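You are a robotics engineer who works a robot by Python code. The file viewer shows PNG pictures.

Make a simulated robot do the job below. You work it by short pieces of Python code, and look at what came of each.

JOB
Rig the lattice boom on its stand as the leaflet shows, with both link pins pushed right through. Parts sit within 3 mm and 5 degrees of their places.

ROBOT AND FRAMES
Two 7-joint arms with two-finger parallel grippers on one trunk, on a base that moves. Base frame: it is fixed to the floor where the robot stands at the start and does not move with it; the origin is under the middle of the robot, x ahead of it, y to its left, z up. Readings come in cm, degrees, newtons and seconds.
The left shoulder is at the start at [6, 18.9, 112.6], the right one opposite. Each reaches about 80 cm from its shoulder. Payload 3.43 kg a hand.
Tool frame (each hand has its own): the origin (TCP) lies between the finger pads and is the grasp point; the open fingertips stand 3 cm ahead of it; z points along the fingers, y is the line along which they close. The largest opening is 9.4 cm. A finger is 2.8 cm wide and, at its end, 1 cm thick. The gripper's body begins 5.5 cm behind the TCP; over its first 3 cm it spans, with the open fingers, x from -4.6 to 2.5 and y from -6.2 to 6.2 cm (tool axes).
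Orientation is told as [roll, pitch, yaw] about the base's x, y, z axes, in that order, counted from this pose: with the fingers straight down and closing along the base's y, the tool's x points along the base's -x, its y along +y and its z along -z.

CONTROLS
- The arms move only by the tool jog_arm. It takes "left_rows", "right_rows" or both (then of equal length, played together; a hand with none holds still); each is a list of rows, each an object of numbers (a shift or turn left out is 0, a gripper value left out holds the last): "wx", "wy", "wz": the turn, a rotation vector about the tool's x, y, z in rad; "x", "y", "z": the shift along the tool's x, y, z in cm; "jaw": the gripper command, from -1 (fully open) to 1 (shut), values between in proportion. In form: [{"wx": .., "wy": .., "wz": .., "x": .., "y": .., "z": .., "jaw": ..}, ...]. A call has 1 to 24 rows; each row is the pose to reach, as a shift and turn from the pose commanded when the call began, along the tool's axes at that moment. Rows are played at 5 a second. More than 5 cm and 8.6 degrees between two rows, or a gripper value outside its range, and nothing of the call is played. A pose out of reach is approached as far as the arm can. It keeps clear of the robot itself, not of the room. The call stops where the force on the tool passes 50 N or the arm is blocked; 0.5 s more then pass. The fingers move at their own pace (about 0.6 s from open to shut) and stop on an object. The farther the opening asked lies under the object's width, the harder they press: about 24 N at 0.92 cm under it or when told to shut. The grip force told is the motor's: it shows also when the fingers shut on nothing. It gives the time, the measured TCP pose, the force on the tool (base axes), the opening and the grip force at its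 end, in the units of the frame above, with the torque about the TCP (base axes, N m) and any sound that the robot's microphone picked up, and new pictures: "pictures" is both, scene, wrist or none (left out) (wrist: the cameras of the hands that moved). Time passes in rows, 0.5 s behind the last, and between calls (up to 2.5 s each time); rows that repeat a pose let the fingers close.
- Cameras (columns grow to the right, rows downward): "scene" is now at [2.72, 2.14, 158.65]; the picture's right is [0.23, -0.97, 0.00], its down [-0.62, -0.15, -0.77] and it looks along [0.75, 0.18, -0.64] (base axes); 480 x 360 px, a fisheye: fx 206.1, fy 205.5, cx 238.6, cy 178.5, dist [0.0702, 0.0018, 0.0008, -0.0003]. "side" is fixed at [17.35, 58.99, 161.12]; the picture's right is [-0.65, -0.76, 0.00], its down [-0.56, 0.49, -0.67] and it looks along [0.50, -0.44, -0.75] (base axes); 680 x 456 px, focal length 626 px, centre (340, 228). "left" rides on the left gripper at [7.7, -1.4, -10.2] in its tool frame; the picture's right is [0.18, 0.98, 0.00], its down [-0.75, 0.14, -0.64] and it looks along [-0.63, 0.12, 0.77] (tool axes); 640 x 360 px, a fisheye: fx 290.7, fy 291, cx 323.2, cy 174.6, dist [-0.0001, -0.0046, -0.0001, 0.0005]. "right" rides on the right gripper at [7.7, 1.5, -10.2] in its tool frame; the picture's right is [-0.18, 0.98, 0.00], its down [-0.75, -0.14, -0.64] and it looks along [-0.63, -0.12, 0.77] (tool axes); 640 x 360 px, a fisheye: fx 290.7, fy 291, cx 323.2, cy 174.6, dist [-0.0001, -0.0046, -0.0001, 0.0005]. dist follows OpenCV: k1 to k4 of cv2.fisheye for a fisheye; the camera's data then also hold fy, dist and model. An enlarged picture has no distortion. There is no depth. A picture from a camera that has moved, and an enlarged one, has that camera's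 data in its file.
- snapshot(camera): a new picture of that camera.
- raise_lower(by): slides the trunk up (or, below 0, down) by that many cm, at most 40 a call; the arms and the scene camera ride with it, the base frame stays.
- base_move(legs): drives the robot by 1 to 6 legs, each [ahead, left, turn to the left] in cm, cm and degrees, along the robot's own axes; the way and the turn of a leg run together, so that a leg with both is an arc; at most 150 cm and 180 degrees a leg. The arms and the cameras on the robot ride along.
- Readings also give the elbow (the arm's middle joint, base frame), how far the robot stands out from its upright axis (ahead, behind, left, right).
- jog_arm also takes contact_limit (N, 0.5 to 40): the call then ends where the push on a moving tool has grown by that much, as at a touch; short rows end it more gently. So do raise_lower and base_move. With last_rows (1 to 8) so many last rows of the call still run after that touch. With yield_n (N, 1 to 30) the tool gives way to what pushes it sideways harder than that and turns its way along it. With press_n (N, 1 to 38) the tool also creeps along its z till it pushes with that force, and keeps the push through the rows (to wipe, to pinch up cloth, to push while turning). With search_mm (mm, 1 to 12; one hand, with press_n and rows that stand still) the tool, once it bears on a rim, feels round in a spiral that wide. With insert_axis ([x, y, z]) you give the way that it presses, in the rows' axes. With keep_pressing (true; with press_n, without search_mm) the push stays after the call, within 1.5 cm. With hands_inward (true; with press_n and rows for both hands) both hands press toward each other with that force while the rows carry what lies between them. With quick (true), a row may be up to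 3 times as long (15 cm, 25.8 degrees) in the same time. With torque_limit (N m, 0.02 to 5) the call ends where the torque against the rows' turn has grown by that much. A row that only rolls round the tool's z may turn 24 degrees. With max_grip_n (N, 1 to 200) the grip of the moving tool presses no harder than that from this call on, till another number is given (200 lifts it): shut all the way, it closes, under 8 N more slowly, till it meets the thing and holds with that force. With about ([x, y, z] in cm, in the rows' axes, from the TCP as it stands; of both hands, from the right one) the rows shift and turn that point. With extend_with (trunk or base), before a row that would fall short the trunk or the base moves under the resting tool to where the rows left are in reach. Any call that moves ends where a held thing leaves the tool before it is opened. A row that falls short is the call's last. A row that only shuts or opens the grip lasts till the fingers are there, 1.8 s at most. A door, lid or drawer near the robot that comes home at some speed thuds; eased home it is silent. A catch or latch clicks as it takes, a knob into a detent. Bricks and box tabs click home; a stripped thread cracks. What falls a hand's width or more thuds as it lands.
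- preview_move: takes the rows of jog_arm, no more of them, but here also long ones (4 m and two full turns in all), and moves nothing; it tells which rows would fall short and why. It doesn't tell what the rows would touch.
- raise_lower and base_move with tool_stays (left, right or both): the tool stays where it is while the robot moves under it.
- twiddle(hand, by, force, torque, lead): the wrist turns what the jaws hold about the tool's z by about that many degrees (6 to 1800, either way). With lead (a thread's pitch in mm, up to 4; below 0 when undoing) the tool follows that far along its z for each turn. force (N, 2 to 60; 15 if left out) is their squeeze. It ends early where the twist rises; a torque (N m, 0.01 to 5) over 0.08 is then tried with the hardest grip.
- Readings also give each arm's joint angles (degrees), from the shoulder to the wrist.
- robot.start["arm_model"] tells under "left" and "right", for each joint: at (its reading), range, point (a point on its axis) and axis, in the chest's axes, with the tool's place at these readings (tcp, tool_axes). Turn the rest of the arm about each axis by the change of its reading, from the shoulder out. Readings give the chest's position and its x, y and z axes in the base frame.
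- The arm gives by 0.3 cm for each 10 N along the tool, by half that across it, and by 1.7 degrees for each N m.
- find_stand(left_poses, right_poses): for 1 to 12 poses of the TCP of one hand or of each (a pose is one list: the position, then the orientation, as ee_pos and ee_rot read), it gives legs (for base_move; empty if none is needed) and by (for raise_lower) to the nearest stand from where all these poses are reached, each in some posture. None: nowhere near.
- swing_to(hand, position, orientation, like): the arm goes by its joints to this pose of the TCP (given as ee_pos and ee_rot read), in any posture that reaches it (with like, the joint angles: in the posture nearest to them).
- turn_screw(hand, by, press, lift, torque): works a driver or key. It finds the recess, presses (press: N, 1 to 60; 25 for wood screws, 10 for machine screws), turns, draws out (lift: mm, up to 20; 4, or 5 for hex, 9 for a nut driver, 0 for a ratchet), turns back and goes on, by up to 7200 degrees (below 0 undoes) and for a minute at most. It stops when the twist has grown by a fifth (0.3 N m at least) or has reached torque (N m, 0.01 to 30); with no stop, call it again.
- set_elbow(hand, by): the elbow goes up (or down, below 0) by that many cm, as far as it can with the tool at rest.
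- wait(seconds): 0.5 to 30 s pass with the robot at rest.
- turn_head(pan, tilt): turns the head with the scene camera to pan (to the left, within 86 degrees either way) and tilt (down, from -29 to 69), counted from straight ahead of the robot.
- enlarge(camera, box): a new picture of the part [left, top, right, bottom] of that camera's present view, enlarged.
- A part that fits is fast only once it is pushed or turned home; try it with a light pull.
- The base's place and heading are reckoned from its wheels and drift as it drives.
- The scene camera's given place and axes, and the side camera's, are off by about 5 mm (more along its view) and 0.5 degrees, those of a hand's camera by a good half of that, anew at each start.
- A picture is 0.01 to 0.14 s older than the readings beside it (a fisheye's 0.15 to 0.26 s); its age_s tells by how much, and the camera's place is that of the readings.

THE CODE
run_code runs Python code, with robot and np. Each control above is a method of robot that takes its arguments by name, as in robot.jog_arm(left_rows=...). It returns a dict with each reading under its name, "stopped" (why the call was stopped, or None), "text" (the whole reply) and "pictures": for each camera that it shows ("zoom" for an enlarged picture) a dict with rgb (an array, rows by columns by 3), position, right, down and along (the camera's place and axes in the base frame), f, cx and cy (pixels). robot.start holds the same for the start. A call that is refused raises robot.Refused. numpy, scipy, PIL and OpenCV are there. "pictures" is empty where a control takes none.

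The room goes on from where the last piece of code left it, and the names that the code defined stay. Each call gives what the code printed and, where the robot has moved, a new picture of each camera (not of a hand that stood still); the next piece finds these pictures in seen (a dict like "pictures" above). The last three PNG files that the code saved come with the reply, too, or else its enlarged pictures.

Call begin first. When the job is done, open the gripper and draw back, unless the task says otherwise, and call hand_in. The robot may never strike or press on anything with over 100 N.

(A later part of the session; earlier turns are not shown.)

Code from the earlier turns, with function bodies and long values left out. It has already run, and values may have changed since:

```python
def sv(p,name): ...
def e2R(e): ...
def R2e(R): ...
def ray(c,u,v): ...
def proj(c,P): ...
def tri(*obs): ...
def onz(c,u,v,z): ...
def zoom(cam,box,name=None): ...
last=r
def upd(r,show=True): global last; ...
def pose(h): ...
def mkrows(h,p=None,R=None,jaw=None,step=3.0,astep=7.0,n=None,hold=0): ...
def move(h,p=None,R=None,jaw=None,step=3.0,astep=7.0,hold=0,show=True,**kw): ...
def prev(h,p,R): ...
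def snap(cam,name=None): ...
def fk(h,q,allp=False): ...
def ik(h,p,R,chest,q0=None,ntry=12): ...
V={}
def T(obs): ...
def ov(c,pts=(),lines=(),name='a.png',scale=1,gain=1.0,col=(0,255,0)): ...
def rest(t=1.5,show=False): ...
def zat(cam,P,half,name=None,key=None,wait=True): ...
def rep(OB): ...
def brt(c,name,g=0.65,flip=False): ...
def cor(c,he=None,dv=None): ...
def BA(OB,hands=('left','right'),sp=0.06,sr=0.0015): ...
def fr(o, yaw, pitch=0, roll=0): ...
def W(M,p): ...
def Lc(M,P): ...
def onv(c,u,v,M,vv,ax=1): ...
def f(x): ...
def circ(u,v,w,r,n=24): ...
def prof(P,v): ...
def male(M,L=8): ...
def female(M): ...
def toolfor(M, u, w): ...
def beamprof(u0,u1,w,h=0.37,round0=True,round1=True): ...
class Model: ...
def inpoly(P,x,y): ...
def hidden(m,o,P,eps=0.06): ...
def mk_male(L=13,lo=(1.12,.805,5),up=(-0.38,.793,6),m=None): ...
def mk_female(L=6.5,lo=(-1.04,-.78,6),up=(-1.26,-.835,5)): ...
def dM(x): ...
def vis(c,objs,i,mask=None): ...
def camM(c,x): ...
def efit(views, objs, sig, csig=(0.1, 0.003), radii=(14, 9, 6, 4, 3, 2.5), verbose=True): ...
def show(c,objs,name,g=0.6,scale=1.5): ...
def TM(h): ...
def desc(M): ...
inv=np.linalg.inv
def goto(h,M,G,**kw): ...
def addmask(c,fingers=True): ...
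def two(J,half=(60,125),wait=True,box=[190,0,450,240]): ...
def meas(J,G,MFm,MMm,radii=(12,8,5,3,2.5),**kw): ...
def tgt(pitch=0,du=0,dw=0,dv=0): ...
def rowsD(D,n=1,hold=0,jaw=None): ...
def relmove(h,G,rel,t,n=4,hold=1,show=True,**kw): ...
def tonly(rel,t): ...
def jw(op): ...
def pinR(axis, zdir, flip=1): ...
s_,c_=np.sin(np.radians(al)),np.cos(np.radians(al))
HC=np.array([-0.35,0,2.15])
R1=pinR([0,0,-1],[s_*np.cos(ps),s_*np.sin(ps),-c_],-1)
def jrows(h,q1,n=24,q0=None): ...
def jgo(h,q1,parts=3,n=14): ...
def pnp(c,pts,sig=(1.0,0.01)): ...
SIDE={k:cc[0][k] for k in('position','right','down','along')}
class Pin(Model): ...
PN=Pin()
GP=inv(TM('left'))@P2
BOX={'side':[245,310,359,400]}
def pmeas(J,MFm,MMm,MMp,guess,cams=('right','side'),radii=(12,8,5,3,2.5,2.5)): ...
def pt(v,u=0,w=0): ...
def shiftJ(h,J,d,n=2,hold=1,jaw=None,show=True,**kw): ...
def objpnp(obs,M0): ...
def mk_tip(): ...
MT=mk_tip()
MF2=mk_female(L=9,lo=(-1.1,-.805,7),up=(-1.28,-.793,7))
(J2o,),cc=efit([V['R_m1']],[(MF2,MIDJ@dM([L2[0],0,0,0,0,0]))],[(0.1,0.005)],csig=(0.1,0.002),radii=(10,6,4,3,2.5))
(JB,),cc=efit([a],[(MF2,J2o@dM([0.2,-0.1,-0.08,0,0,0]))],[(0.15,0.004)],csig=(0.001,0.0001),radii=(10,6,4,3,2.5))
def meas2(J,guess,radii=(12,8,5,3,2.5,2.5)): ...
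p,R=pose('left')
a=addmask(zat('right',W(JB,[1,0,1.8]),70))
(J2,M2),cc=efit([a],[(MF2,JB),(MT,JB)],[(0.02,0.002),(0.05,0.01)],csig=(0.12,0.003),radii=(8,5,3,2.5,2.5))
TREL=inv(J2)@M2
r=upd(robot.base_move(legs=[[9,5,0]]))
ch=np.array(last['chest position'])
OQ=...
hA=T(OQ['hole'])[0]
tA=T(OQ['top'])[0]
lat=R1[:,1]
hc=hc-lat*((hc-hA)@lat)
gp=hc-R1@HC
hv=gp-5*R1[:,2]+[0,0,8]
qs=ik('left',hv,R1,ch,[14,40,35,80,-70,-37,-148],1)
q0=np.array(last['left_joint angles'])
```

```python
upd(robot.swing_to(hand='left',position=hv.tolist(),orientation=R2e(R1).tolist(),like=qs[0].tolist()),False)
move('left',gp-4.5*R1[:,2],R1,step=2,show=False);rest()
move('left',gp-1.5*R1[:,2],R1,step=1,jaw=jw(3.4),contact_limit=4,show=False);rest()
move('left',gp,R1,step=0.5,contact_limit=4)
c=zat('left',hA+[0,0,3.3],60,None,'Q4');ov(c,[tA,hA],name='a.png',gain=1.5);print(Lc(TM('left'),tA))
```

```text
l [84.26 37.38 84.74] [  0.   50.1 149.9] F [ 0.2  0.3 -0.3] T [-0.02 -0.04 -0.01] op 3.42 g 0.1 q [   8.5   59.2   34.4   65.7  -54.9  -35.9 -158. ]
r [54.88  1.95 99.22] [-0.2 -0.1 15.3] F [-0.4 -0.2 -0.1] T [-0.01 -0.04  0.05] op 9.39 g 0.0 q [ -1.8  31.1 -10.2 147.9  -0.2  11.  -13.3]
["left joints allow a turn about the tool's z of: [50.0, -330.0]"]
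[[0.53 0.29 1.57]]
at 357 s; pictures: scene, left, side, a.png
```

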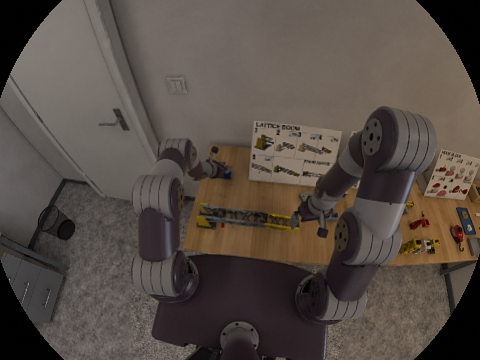

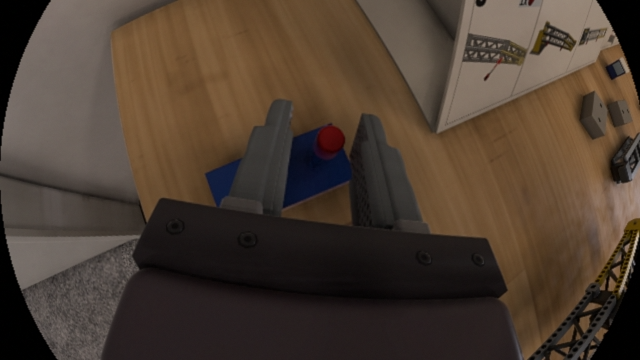

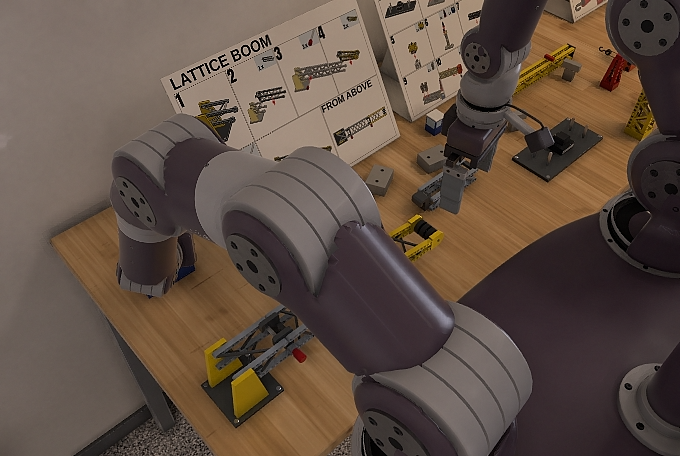

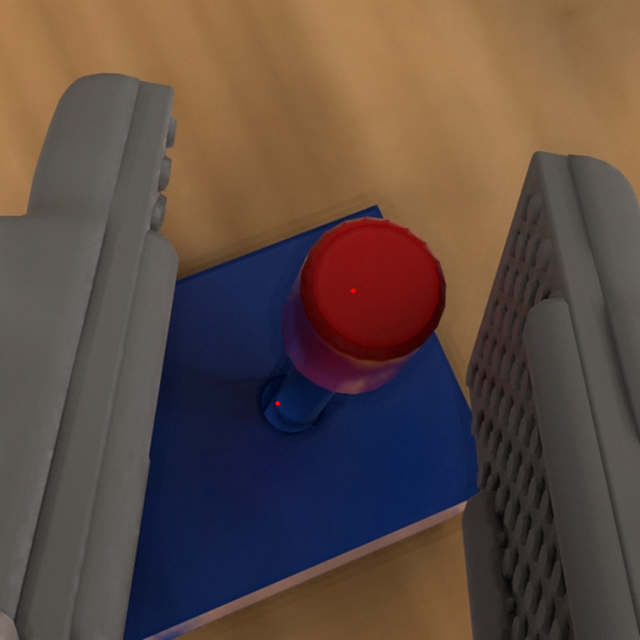

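```python
Tl=TM('left');c=V['Q4']
f1=onv(c,174,87,Tl,3.0,2);f2=onv(c,535,152,Tl,3.0,2);print(f1,f2)
top=Lc(Tl,onz(cor(c),374,283,84.2))[0];hole=Lc(Tl,onz(cor(c),293,403,79.2))[0];print(top,hole)
dy=hole[1]-(f1[1]+f2[1])/2;print(dy)
upd(robot.jog_arm(left_rows=[{'y':float(dy)}]*2),False)
upd(robot.jog_arm(left_rows=[{'jaw':jw(o)} for o in(2.8,2.3,2.0,1.8,1.6,1.4,1.2,0.9,0.5,0,0,0)]))
rest(1)
if 1.1<last['left_opening']<1.45:
    p,R=pose('left');r=move('left',p+[0,0,4],R,step=0.5,contact_limit=5)
    if not r['stopped']: move('left',p+[0,0,10],R,step=2,show=False);move('left',p+[-4,3,17],R,step=2)
zat('left',W(TM('left'),[-2,0,4]),60,'a.png');
```

```text
[ 1.57 -1.66  3.  ] [1.56 1.94 3.  ]
[0.62 0.48 1.62] [-3.3   0.3   4.74]
0.15952857491933314
l [84.34 37.29 84.95] [ -0.1  50.1 149.8] F [0.5 0.  0.6] T [ 0.01 -0.01 -0.05] op 1.28 g 21.9 q [   8.3   58.9   34.7   65.8  -54.5  -35.9 -158.3]
r [54.88  1.95 99.22] [-0.2 -0.1 15.3] F [0.5 0.6 0.8] T [0.03 0.01 0.  ] op 9.39 g 0.0 q [ -1.8  31.1 -10.2 147.9  -0.2  11.  -13.3]
["left joints allow a turn about the tool's z of: [50.0, -330.0]"]
l [84.19 37.17 88.9 ] [ -0.1  50.1 149.9] F [ 0.8 -0.3  0.2] T [ 0.   -0.02  0.  ] op 1.28 g 21.2 q [   8.2   51.5   35.    71.2  -56.3  -34.9 -156. ]
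r [54.87  1.95 99.22] [-0.2 -0.1 15.3] F [ 0.  -0.5  0. ] T [ 0.01 -0.02  0.01] op 9.39 g 0.1 q [ -1.8  31.1 -10.2 147.8  -0.2  11.  -13.3]
["left joints allow a turn about the tool's z of: [60.0, -330.0]"]
l [ 80.36  40.27 101.91] [ -0.1  50.1 149.9] F [-0.1 -0.3 -0.2] T [0.01 0.   0.04] op 1.28 g 21.9 q [  13.5   28.1   32.2   91.5  -70.3  -34.3 -144.8]
r [54.87  1.96 99.22] [-0.2 -0.1 15.3] F [ 1.   0.5 -0.5] T [0.   0.01 0.01] op 9.39 g 0.0 q [ -1.8  31.2 -10.2 147.8  -0.2  11.1 -13.4]
["left joints allow a turn about the tool's z of: [70.0, -320.0]"]
at 367 s; pictures: scene, left, side, a.png
```

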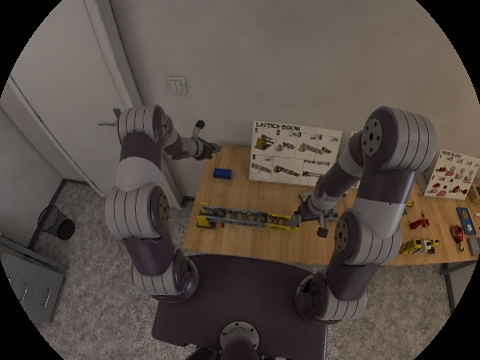

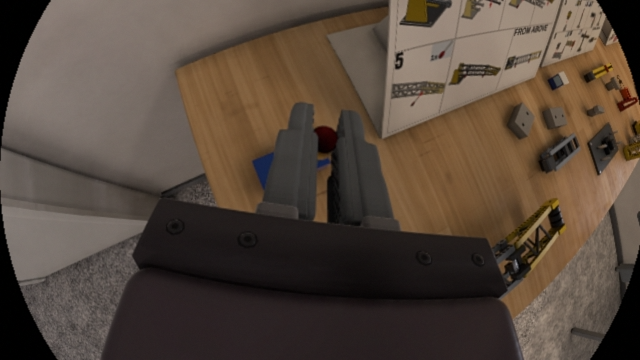

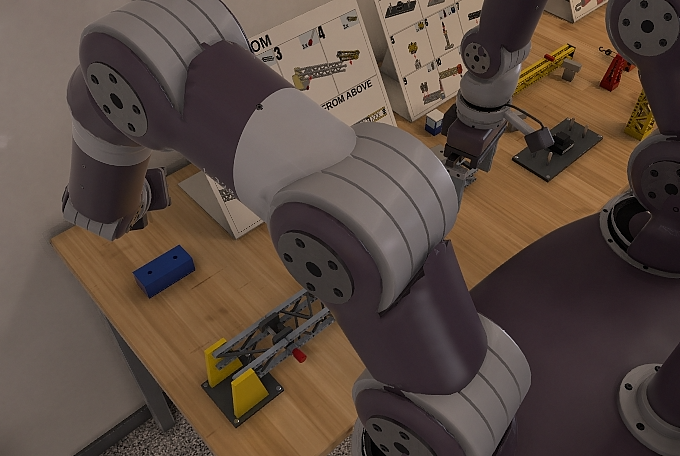

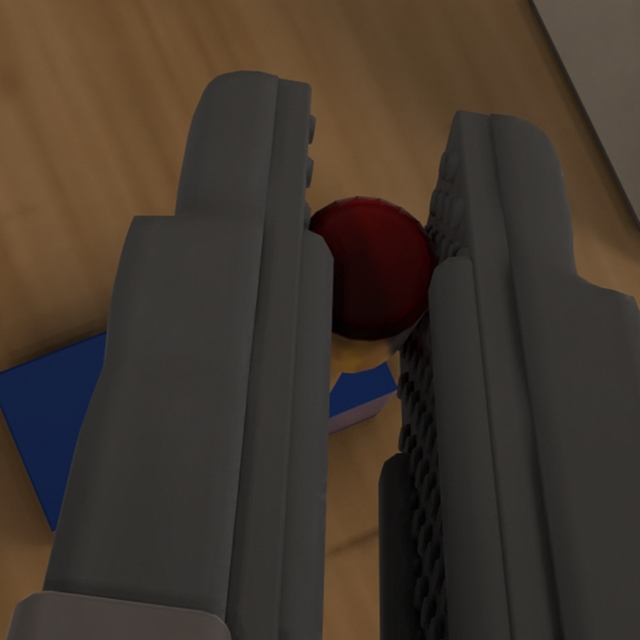

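```python
r=upd(robot.base_move(legs=[[-12,0,0],[0,-17,0]]));ch=np.array(last['chest position']);print(r['robot x, y, heading'],ch)
R2=pinR(JB[:3,1],JB[:3,1]*c_-JB[:3,2]*s_,-1)
q1=ik('left',[49,21,94],R2,ch,[-4,27,42,127,4,-56,2],1)[0];print(q1)
q0=np.array(last['left_joint angles'])
print(min((fk('left',q0+(q1-q0)*t)[0]+ch+fk('left',q0+(q1-q0)*t)[1]@[-6,0,6.6])[2] for t in np.linspace(0,1,20)))
jgo('left',q1)
```

```text
l [ 68.4   23.03 101.88] [ -0.1  50.1 149.7] F [-0.2  0.2  0. ] T [-0.01  0.01  0.01] op 1.28 g 21.9 q [  13.5   28.1   32.3   91.5  -70.2  -34.2 -144.9]
r [ 42.94 -15.19  99.21] [-0.1 -0.1 15.4] F [-0.1  0.  -0.3] T [ 0.    0.   -0.02] op 9.39 g 0.0 q [ -1.8  31.2 -10.2 147.8  -0.1  11.  -13.4]
[10.68, 2.86, -0.2] [ 11.04   2.88 118.36]
[ -3.19  21.21  43.95 127.96   3.81 -53.29   0.77]
92.58715066662006
every row is in reach
l [63.36 18.77 99.01] [  49.9   15.1 -130.8] F [0.6 0.7 0.2] T [0.02 0.01 0.  ] op 1.28 g 22.0 q [  7.9  26.8  34.3 105.  -45.1 -41.  -97. ]
r [ 42.73 -15.05  99.16] [-0.2 -0.1 15.4] F [0.2 0.4 0.5] T [ 0.02 -0.01  0.02] op 9.39 g 0.0 q [ -1.8  31.2 -10.2 147.8  -0.2  11.1 -13.3]
["left joints allow a turn about the tool's z of: [80.0, -270.0]"]
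every row is in reach
l [57.14 18.37 96.07] [ 39.  -29.5 -76.9] F [-0.2 -0.2 -1.4] T [-0.01  0.    0.02] op 1.28 g 21.5 q [  2.6  25.2  37.6 117.1 -21.  -47.4 -48. ]
r [ 42.74 -15.06  99.16] [-0.1 -0.1 15.4] F [-0.1 -0.3  0. ] T [ 0.02 -0.02 -0.01] op 9.39 g 0.1 q [ -1.8  31.2 -10.2 147.7  -0.2  11.1 -13.4]
["left joints allow a turn about the tool's z of: [130.0, -220.0]"]
every row is in reach
l [48.95 21.12 93.92] [  0.7 -39.9   0.7] F [0.4 0.3 0.1] T [-0.01  0.   -0.02] op 1.28 g 22.0 q [ -3.4  21.6  43.3 128.3   4.2 -53.1   0.5]
r [ 42.73 -15.07  99.16] [-0.1 -0.1 15.4] F [-0.6  0.2  0.5] T [ 0.02  0.   -0.02] op 9.39 g 0.0 q [ -1.8  31.2 -10.2 147.7  -0.2  11.1 -13.3]
["left joints allow a turn about the tool's z of: [170.0, -170.0]"]
at 379 s; pictures: scene, right, left, side
```

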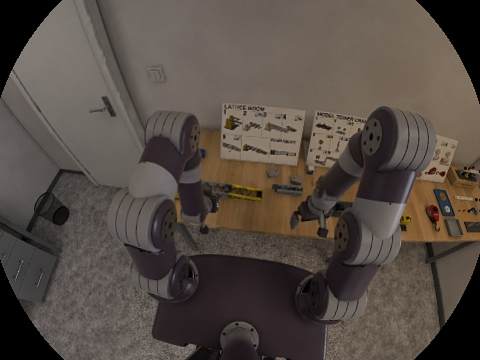

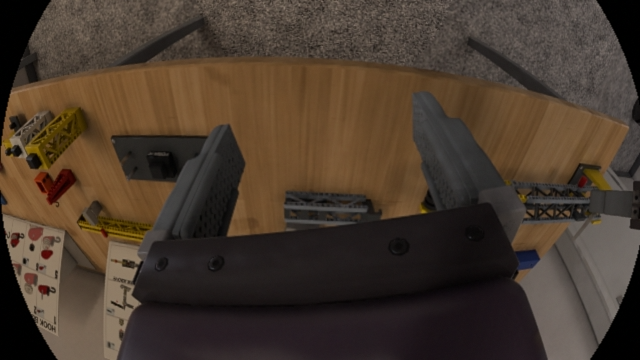

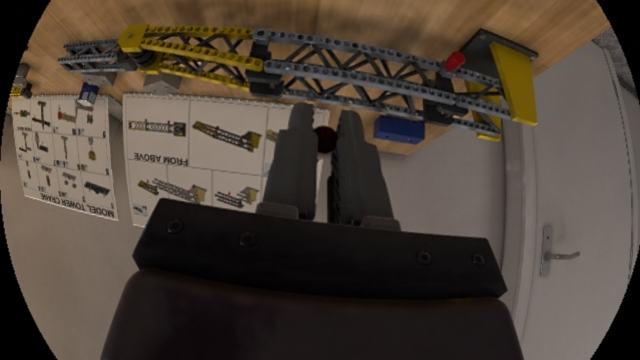

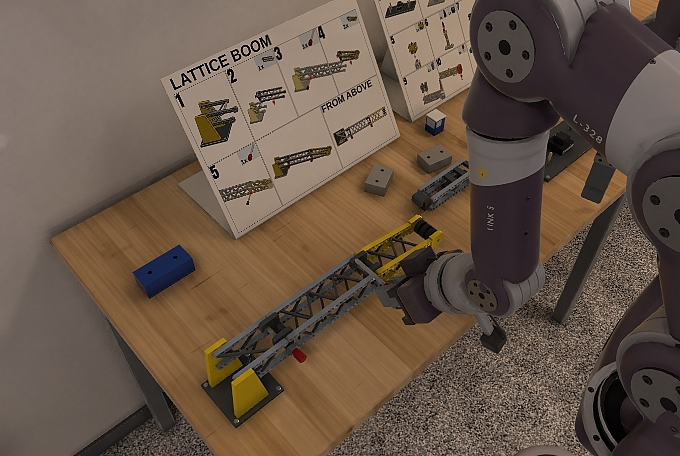

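```python
goto('left',JB@pt(-5.6,0,6),GP,show=False)
goto('left',JB@pt(-5.6),GP,step=1.5,contact_limit=4)
move('right',[47,-3,95],[0,-5,65],show=False)
move('right',[49,3.5,89.5],[0,-20,72],step=2,contact_limit=5)
rest();c=snap('right');u,v=proj(c,W(JB,[0,-5.5,0.2]))[0];BOX['right']=[int(u-70),int(v-70),int(u+70),int(v+70)]
A=zoom('right',BOX['right']);A['hand']='right';addmask(A)
sd=snap('side');sd.update(SIDE);u,v=proj(sd,W(J2o,[0,-5,0.5]))[0];BOX['side']=[int(u-60),int(v-45),int(u+54),int(v+45)]
S=zoom('side',BOX['side']);S.update(SIDE)
objs=[(MF2,JB),(MT,JB@TREL),(PN,TM('left')@GP)];show(A,objs,'a.png');show(S,[(MF2,J2o),(MT,J2o@TREL)],'b.png')
```

```text
l [46.13 15.18 82.39] [  0.  -40.5   1.6] F [-0.6 -0.8  0. ] T [0.01 0.   0.02] op 1.28 g 21.6 q [-23.6  46.5  52.6 108.2  17.6 -66.1  12.3]
r [ 42.74 -15.09  99.15] [-0.1 -0.1 15.4] F [ 0.  -0.1  0.3] T [-0.01  0.    0.  ] op 9.39 g 0.1 q [ -1.8  31.4 -10.1 147.7  -0.2  10.9 -13.4]
["left joints allow a turn about the tool's z of: [180.0, -160.0]"]
l [46.1  15.13 82.29] [  0.  -40.5   1.6] F [ 0.4 -0.4 -0.7] T [ 0.   -0.02  0.  ] op 1.28 g 21.9 q [-23.8  46.1  52.5 108.5  17.7 -66.   12.3]
r [49.09  3.48 89.83] [ -0.5 -20.3  72.3] F [ 0.4 -0.6 -0.5] T [ 0.   -0.06  0.  ] op 9.39 g 0.0 q [ -23.    26.    44.1   97.3   95.5   14.9 -142.9]
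["right joints allow a turn about the tool's z of: [340.0, -90.0]"]
at 391 s; pictures: scene, right, left, side, a.png, b.png
```

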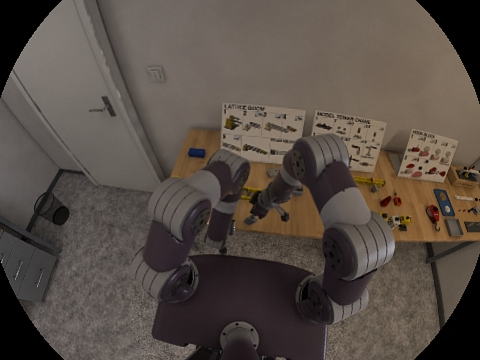

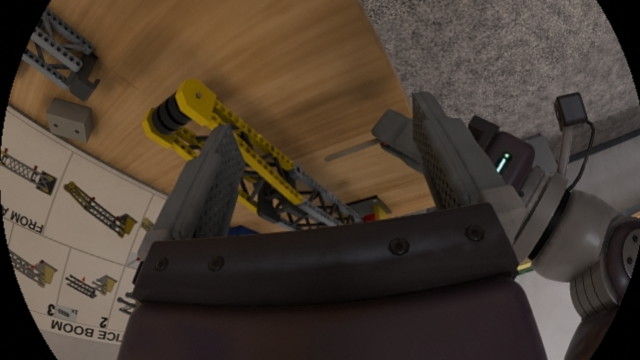

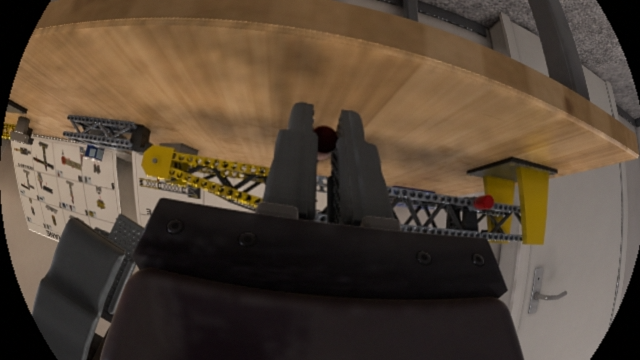

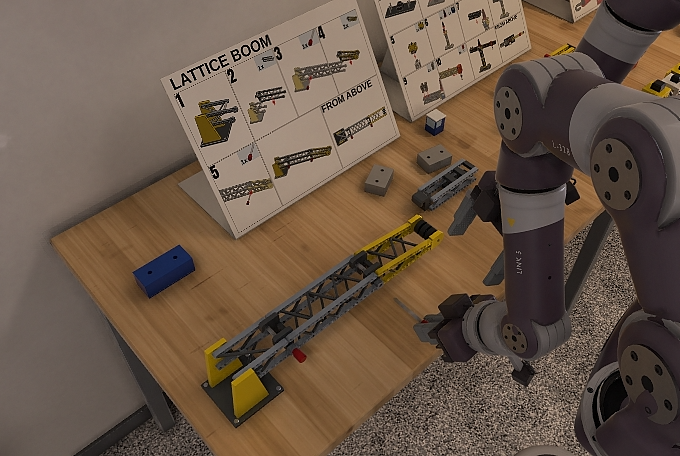

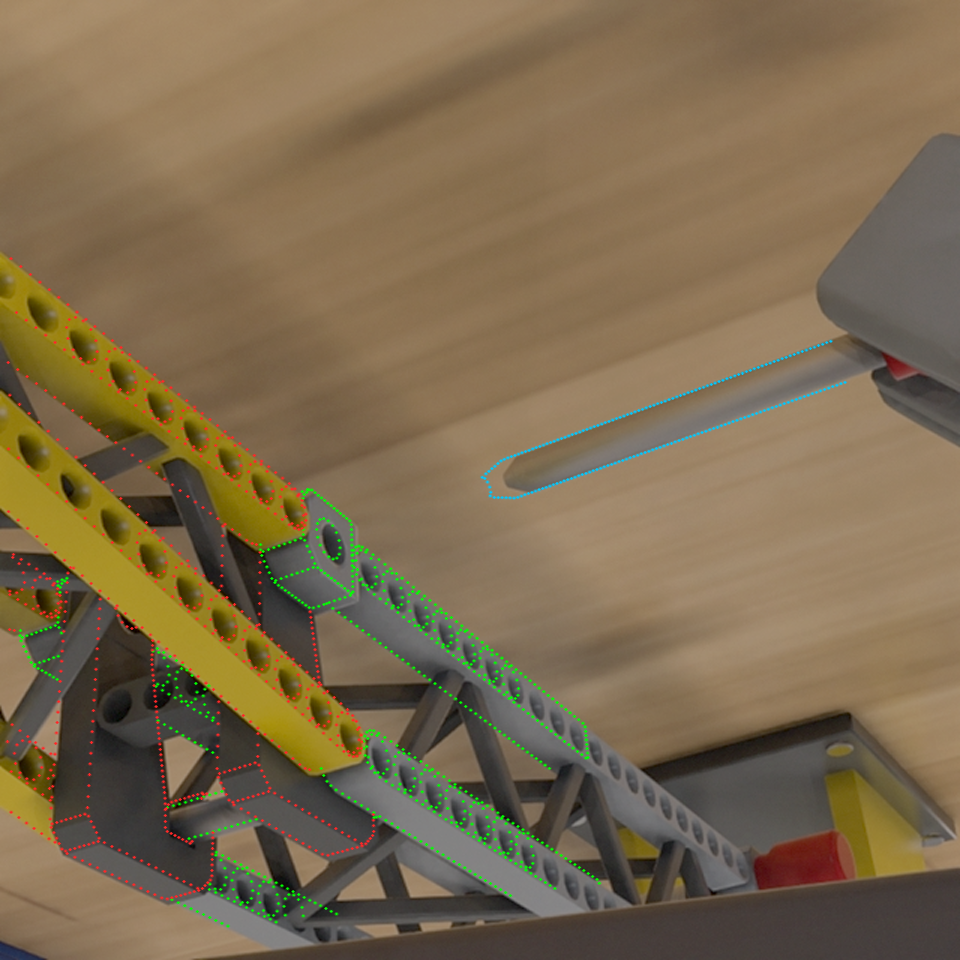

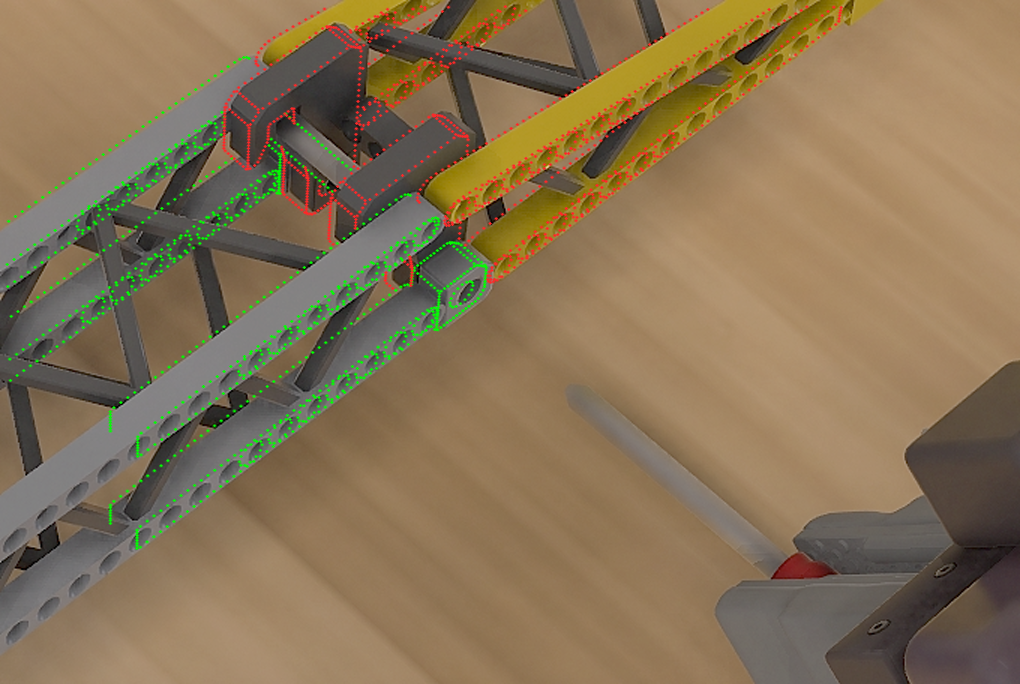

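```python
# express the side camera in the frame in which the joint is JB
X=JB@inv(J2o);S2=dict(S);S2['position']=W(X,S['position'])[0]
for n in('right','down','along'): S2[n]=X[:3,:3]@S[n]
(J2,M2),cc=efit([A,S2],[(MF2,JB),(MT,JB@TREL)],[(0.001,0.0001),(0.02,0.003)],csig=(0.25,0.004),radii=(10,6,4,3,2.5,2.5))
tip=tri((cc[0],506/1.5,476/1.5),(cc[1],570/1.5,389/1.5));print('tip',Lc(JB,tip[0]),tip[1])
CAMS={'right':cc[0],'side':cc[1]};TIPJ=M2
prel=pmeas(JB,MF2,MT,TIPJ,dM([*Lc(JB,tip[0])[0],0,0,0]));GP=inv(TM('left'))@JB@prel
```

```text
n 3399 med 0.44 dx [([0.0, -0.0, 0.0], [-0.0, 0.0, -0.0]), ([-0.01, 0.02, -0.0], [0.03, 0.07, 0.08]), ([0.01, -0.04, 0.07], [0.06, -0.17, -0.05]), ([-0.03, 0.06, -0.08], [0.01, -0.08, -0.02])]
tip [[-0.09 -5.83 -0.16]] [0. 0.]
n 3802 med 0.42 dx [([0.0, -0.0, 0.0], [-0.0, -0.0, -0.0]), ([-0.01, 0.01, -0.0], [0.04, 0.08, 0.04]), ([-0.03, 0.07, 0.05], [0.54, -0.0, 0.37]), ([0.01, -0.0, -0.01], [-0.0, -0.02, -0.01]), ([0.01, 0.01, -0.01], [0.0, -0.01, -0.01])]
PIN uvw [-0.12 -5.76 -0.11]  roll,-pitch,yaw [0.54 0.   0.37]
SEC uvw [-0.02 -0.03 -0.02]  roll,-pitch,yaw [-0.13  0.27  0.14] F [-0.4, 0.9, -0.8] [-0.02, 0.0, 0.0]
at 393 s; pictures: scene, side, a.png, b.png
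```

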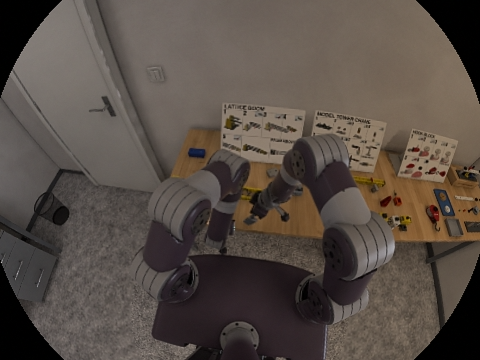

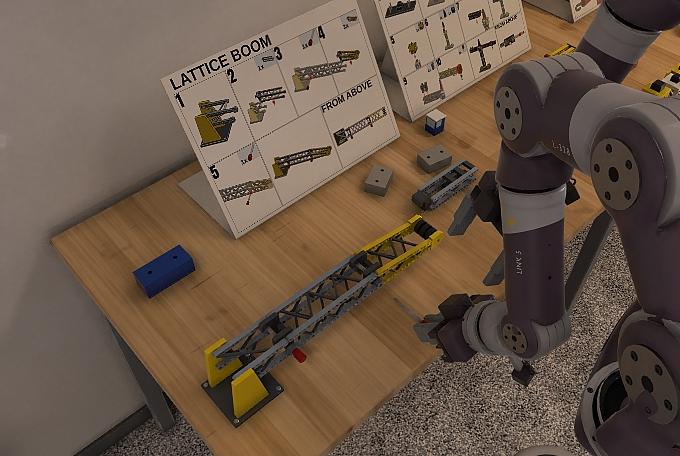

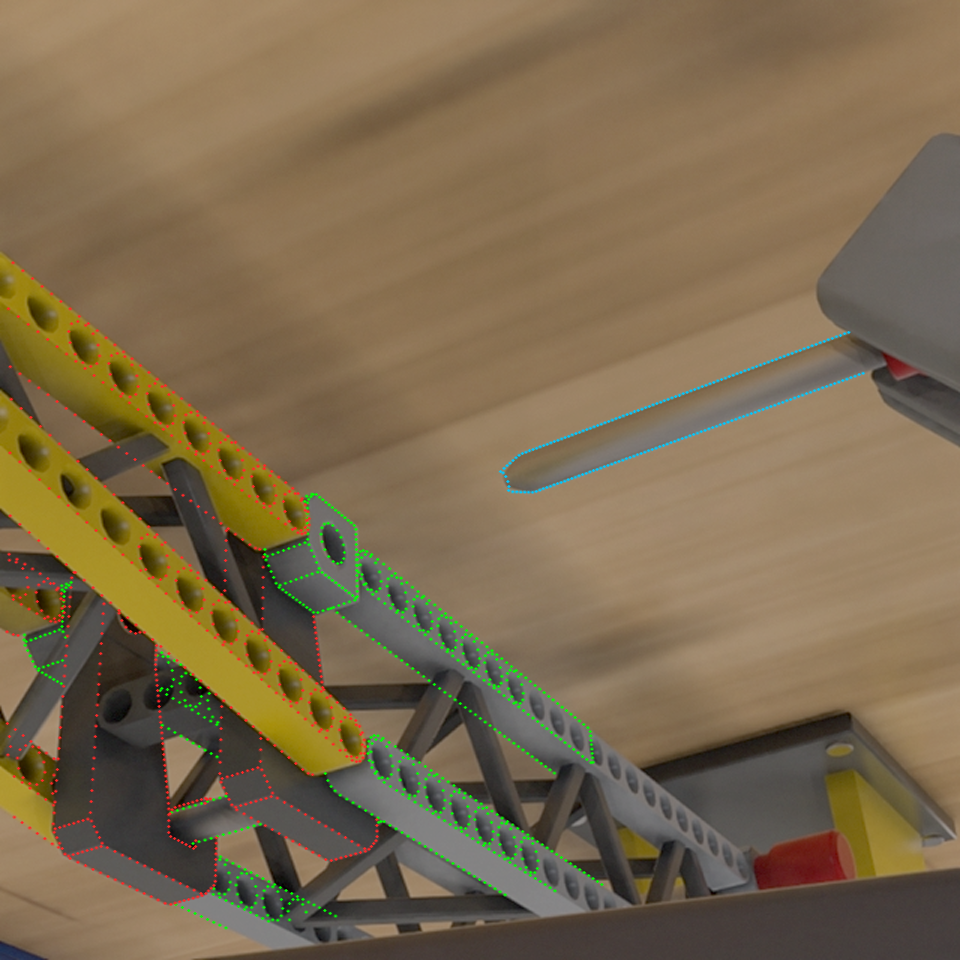

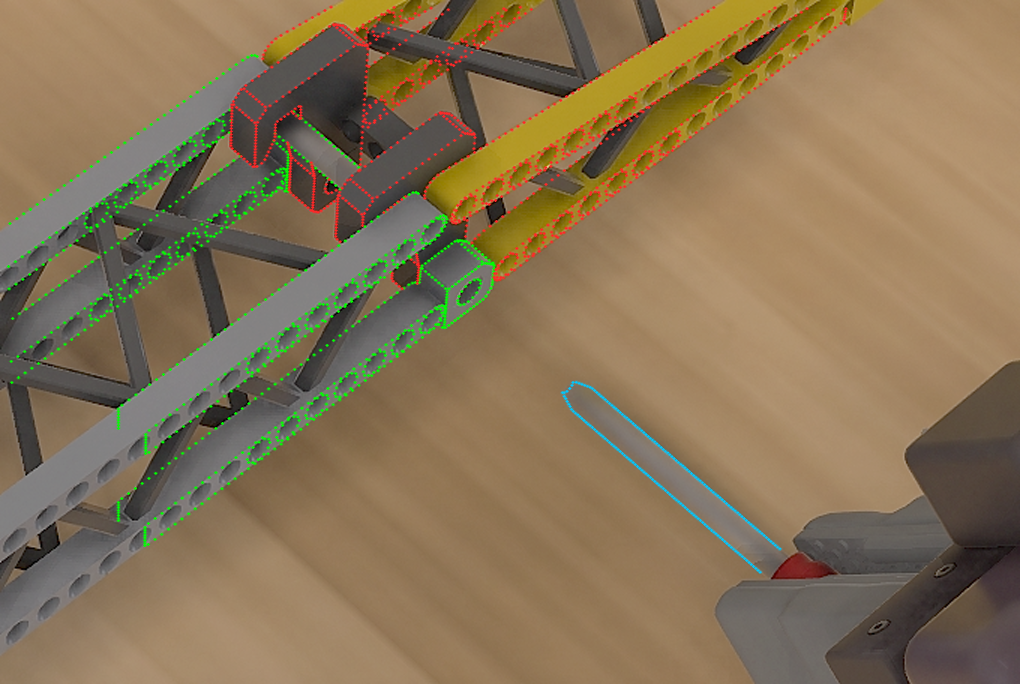

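```python
relmove('left',GP,prel,pt(-3.6),n=5,contact_limit=4,show=False)
prel=pmeas(JB,MF2,MT,TIPJ,pt(-3.6))
relmove('left',GP,prel,tonly(prel,pt(-3.05,-0.01,-0.01)),n=3,contact_limit=4)
prel=pmeas(JB,MF2,MT,TIPJ,pt(-3.05))
```

```text
n 3810 med 0.41 dx [([0.0, -0.0, 0.0], [-0.0, -0.0, -0.0]), ([-0.01, 0.01, -0.0], [0.05, 0.07, 0.05]), ([-0.07, -0.01, 0.07], [0.31, -0.0, -0.15]), ([0.0, 0.0, 0.0], [0.0, -0.01, -0.01]), ([0.01, 0.01, -0.01], [0.0, -0.01, -0.0])]
PIN uvw [-0.07 -3.61  0.07]  roll,-pitch,yaw [ 0.31  0.   -0.15]
SEC uvw [-0.02 -0.03 -0.02]  roll,-pitch,yaw [-0.11  0.27  0.15] F [0.2, -0.3, -0.5] [-0.01, 0.02, 0.01]
l [48.83 15.25 82.41] [ -0.1 -40.4   1.2] F [-0.7 -0.2  0.4] T [ 0.   -0.03  0.  ] op 1.28 g 21.8 q [-20.4  46.   49.6 106.6  15.6 -61.6   9. ]
r [49.09  3.46 89.83] [ -0.4 -20.3  72.3] F [ 0.5 -0.1  0.2] T [0.03 0.03 0.02] op 9.39 g 0.0 q [ -23.    26.    44.1   97.4   95.5   14.9 -142.9]
["left joints allow a turn about the tool's z of: [180.0, -160.0]"]
n 3804 med 0.41 dx [([0.0, -0.0, 0.0], [-0.0, -0.0, -0.0]), ([-0.01, 0.01, -0.0], [0.05, 0.07, 0.05]), ([0.04, -0.04, -0.01], [0.31, -0.0, -0.09]), ([0.0, 0.0, 0.0], [0.0, -0.01, -0.01]), ([0.01, 0.0, -0.0], [0.0, -0.0, -0.01])]
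PIN uvw [ 0.04 -3.1  -0.01]  roll,-pitch,yaw [ 0.31  0.   -0.09]
SEC uvw [-0.02 -0.03 -0.02]  roll,-pitch,yaw [-0.11  0.27  0.16] F [0.8, -0.3, -0.1] [0.03, 0.04, 0.02]
at 398 s; pictures: scene, left, side, a.png, b.png
```

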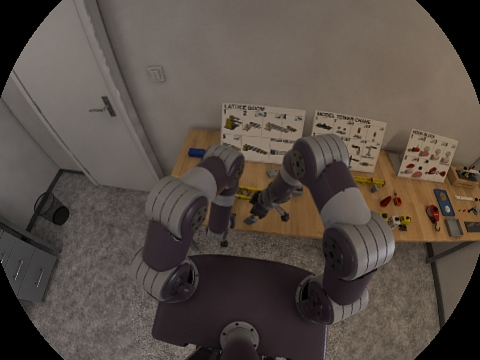

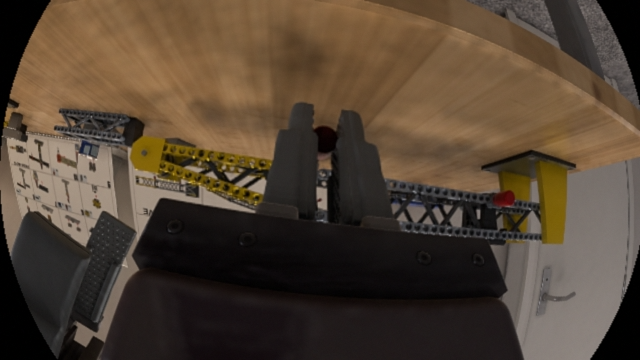

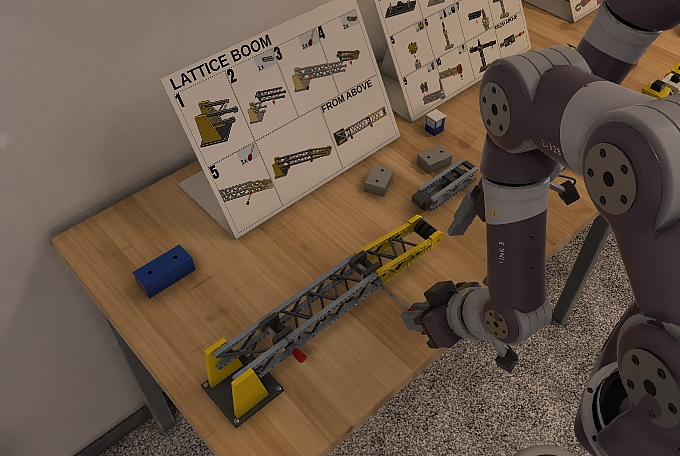

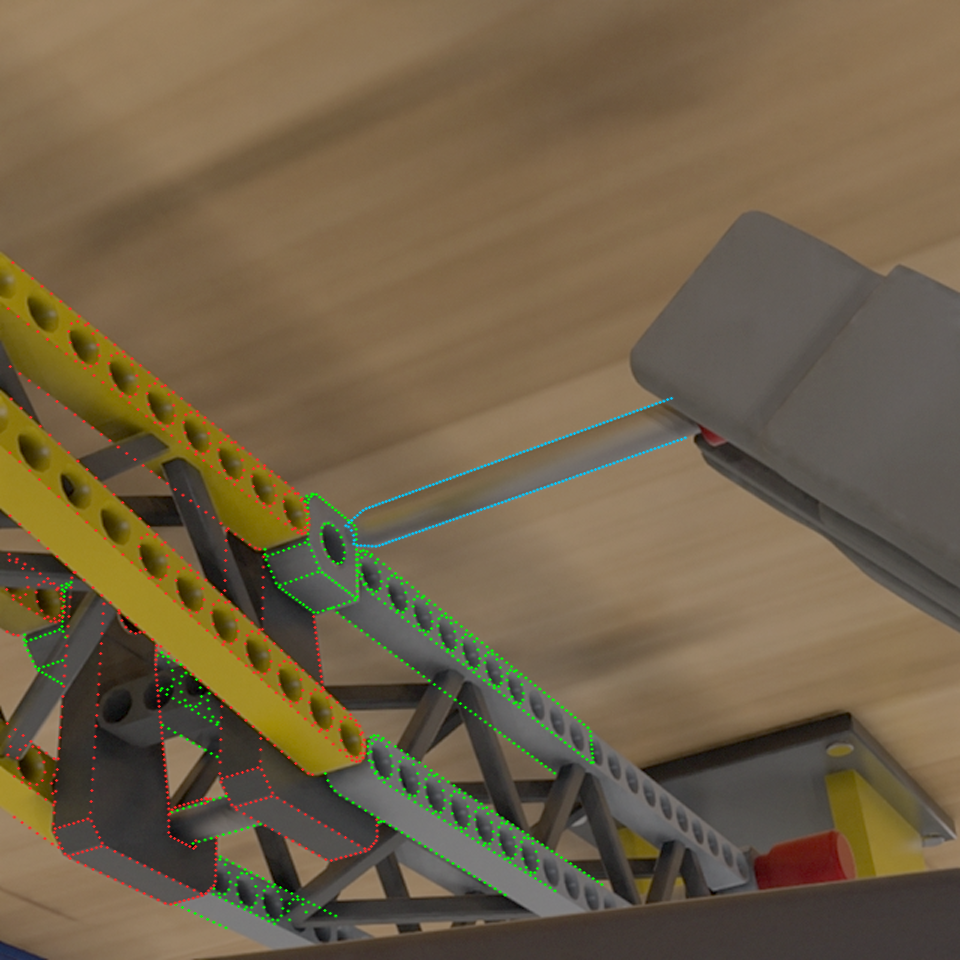

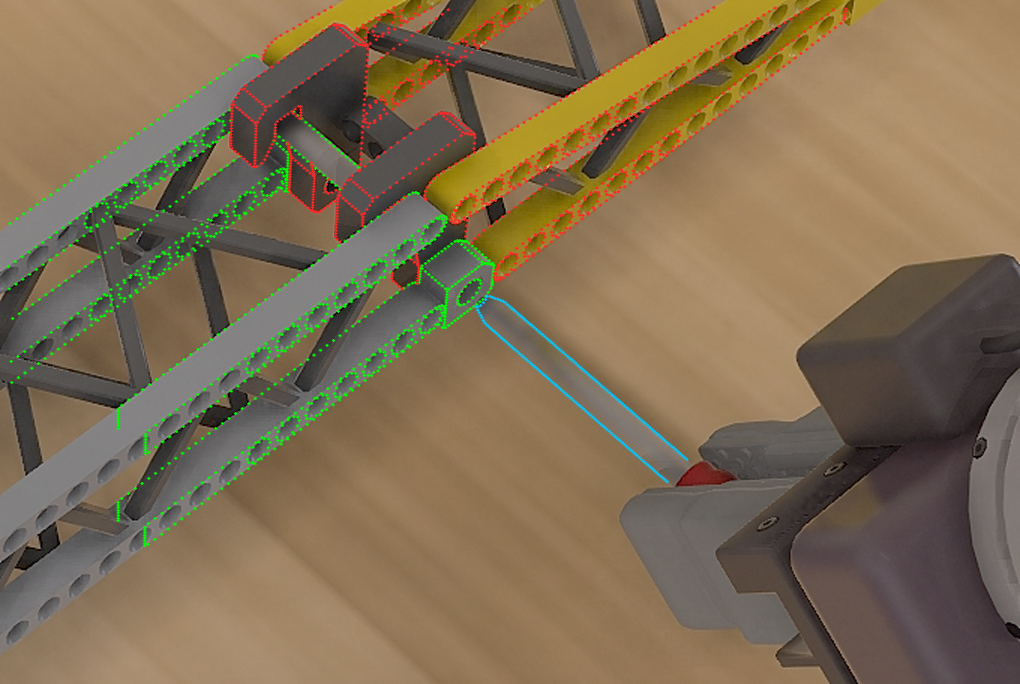

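```python
r=relmove('left',GP,prel,tonly(prel,pt(-0.3,-0.01,-0.01)),n=16,contact_limit=4)
prel=pmeas(JB,MF2,MT,TIPJ,pt(-0.3) if not r['stopped'] else inv(JB)@TM('left')@GP)
```

```text
l [51.54 15.24 82.34] [ -0.1 -40.4   1.2] F [ 0.  -0.6  0.2] T [ 0.04 -0.03 -0.03] op 1.28 g 21.7 q [-17.6  46.5  46.8 104.   14.2 -57.1   6.4]
r [49.09  3.45 89.83] [ -0.4 -20.3  72.3] F [-0.9  0.3  0.2] T [0.01 0.01 0.01] op 9.39 g 0.1 q [ -23.    26.    44.1   97.3   95.5   14.9 -142.9]
["left joints allow a turn about the tool's z of: [180.0, -170.0]"]
n 3645 med 0.44 dx [([0.0, -0.0, 0.0], [-0.0, 0.0, -0.0]), ([-0.01, 0.01, -0.0], [0.07, 0.06, 0.06]), ([-0.02, 0.04, -0.01], [0.07, -0.0, -0.12]), ([-0.0, 0.02, 0.01], [0.01, 0.01, -0.01]), ([0.01, 0.0, -0.01], [0.0, -0.01, -0.01])]
PIN uvw [-0.02 -0.26 -0.01]  roll,-pitch,yaw [ 0.07 -0.   -0.12]
SEC uvw [-0.03 -0.03 -0.02]  roll,-pitch,yaw [-0.1   0.25  0.16] F [0.4, -0.6, 0.4] [-0.03, -0.01, -0.02]
at 404 s; pictures: scene, left, side, a.png, b.png
```

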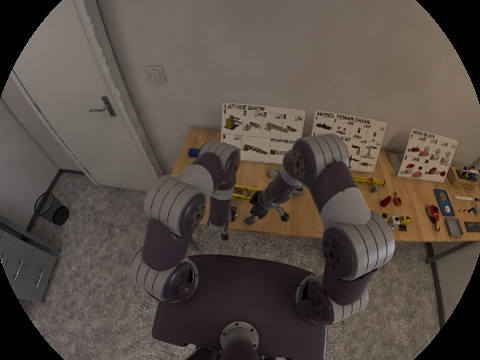

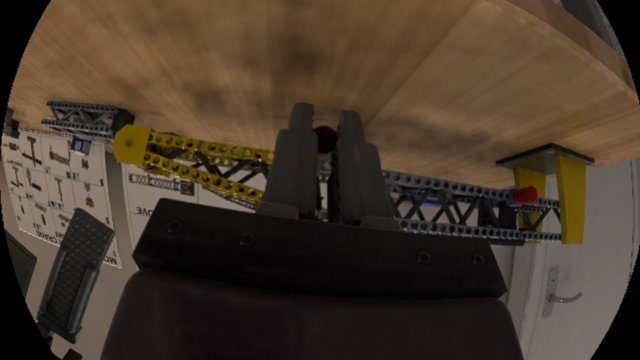

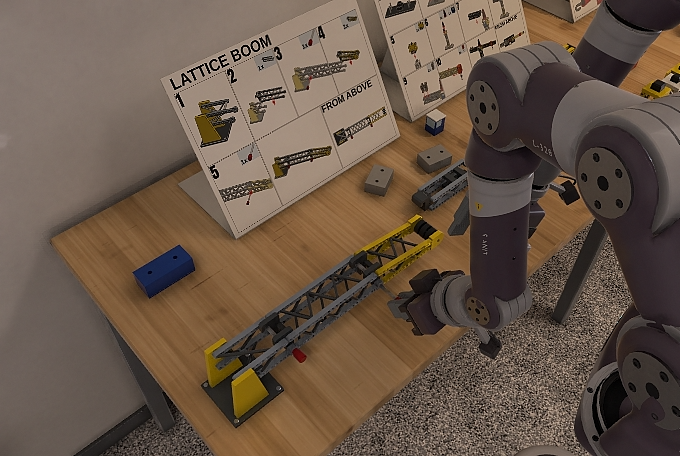

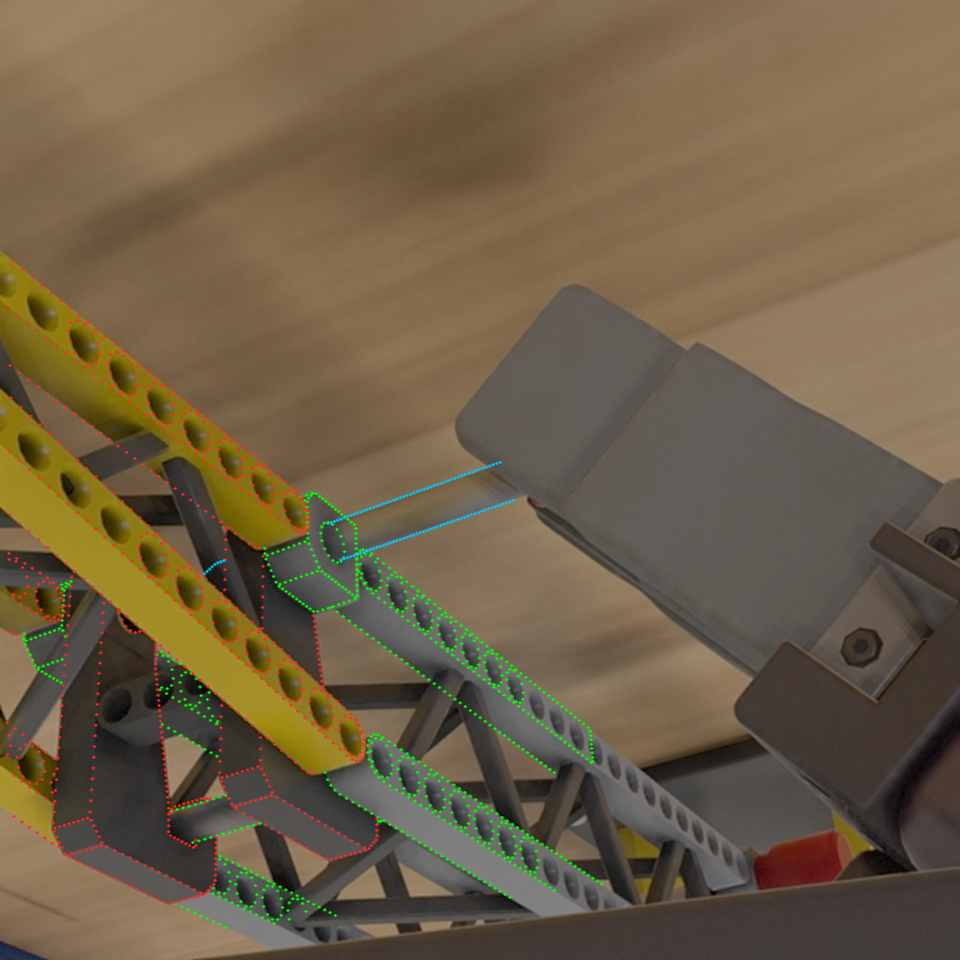

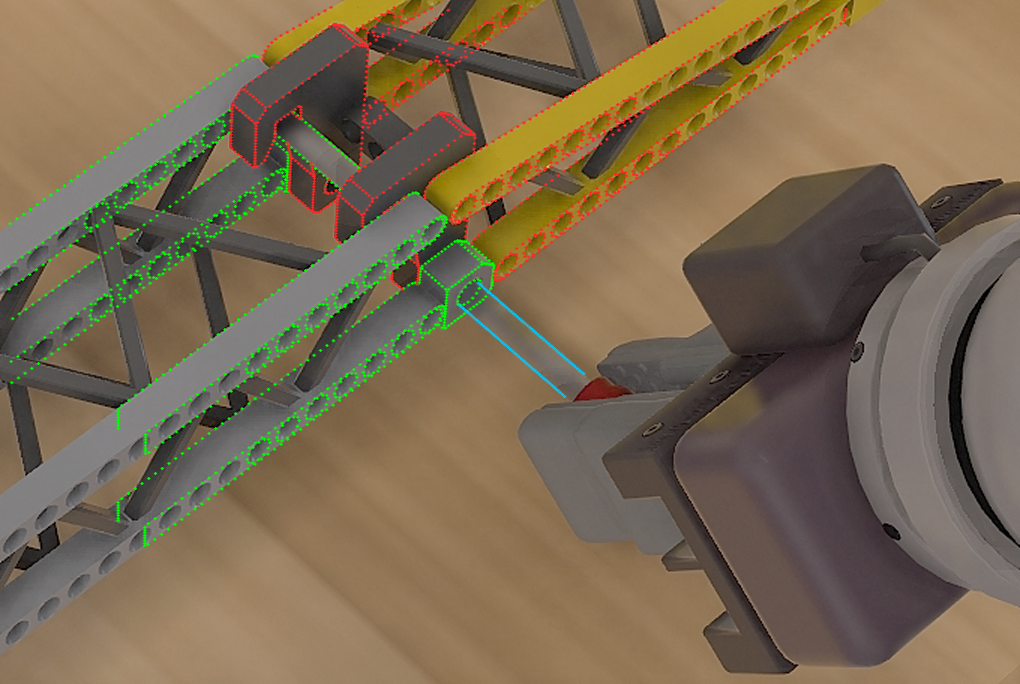

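```python
r=relmove('left',GP,prel,tonly(prel,pt(2.5,-0.01,-0.01)),n=18,contact_limit=4)
prel=pmeas(JB,MF2,MT,TIPJ,pt(2.5) if not r['stopped'] else inv(JB)@TM('left')@GP)
```

```text
l [54.43 15.31 82.37] [  0.  -40.4   1.1] F [ 0.1  0.6 -0.2] T [0.   0.01 0.  ] op 1.28 g 21.8 q [-15.9  47.4  43.9 100.9  13.8 -52.4   4.5]
r [49.09  3.48 89.83] [ -0.4 -20.3  72.3] F [ 0.9  0.1 -0.4] T [-0.01  0.03 -0.01] op 9.39 g 0.1 q [ -23.    26.    44.1   97.4   95.5   14.9 -142.9]
["left joints allow a turn about the tool's z of: [170.0, -170.0]"]
n 3328 med 0.45 dx [([0.0, -0.0, -0.0], [-0.0, -0.0, 0.0]), ([-0.01, 0.01, 0.0], [0.11, 0.07, 0.04]), ([0.0, -0.0, 0.02], [0.11, -0.0, 0.27]), ([0.01, 0.01, 0.0], [0.01, -0.0, 0.01]), ([0.0, -0.0, -0.01], [0.0, -0.0, 0.01])]
PIN uvw [0.   2.5  0.02]  roll,-pitch,yaw [0.11 0.   0.27]
SEC uvw [-0.03 -0.03 -0.02]  roll,-pitch,yaw [-0.05  0.26  0.14] F [0.3, 1.1, 0.1] [0.0, 0.0, 0.06]
at 409 s; pictures: scene, left, side, a.png, b.png
```

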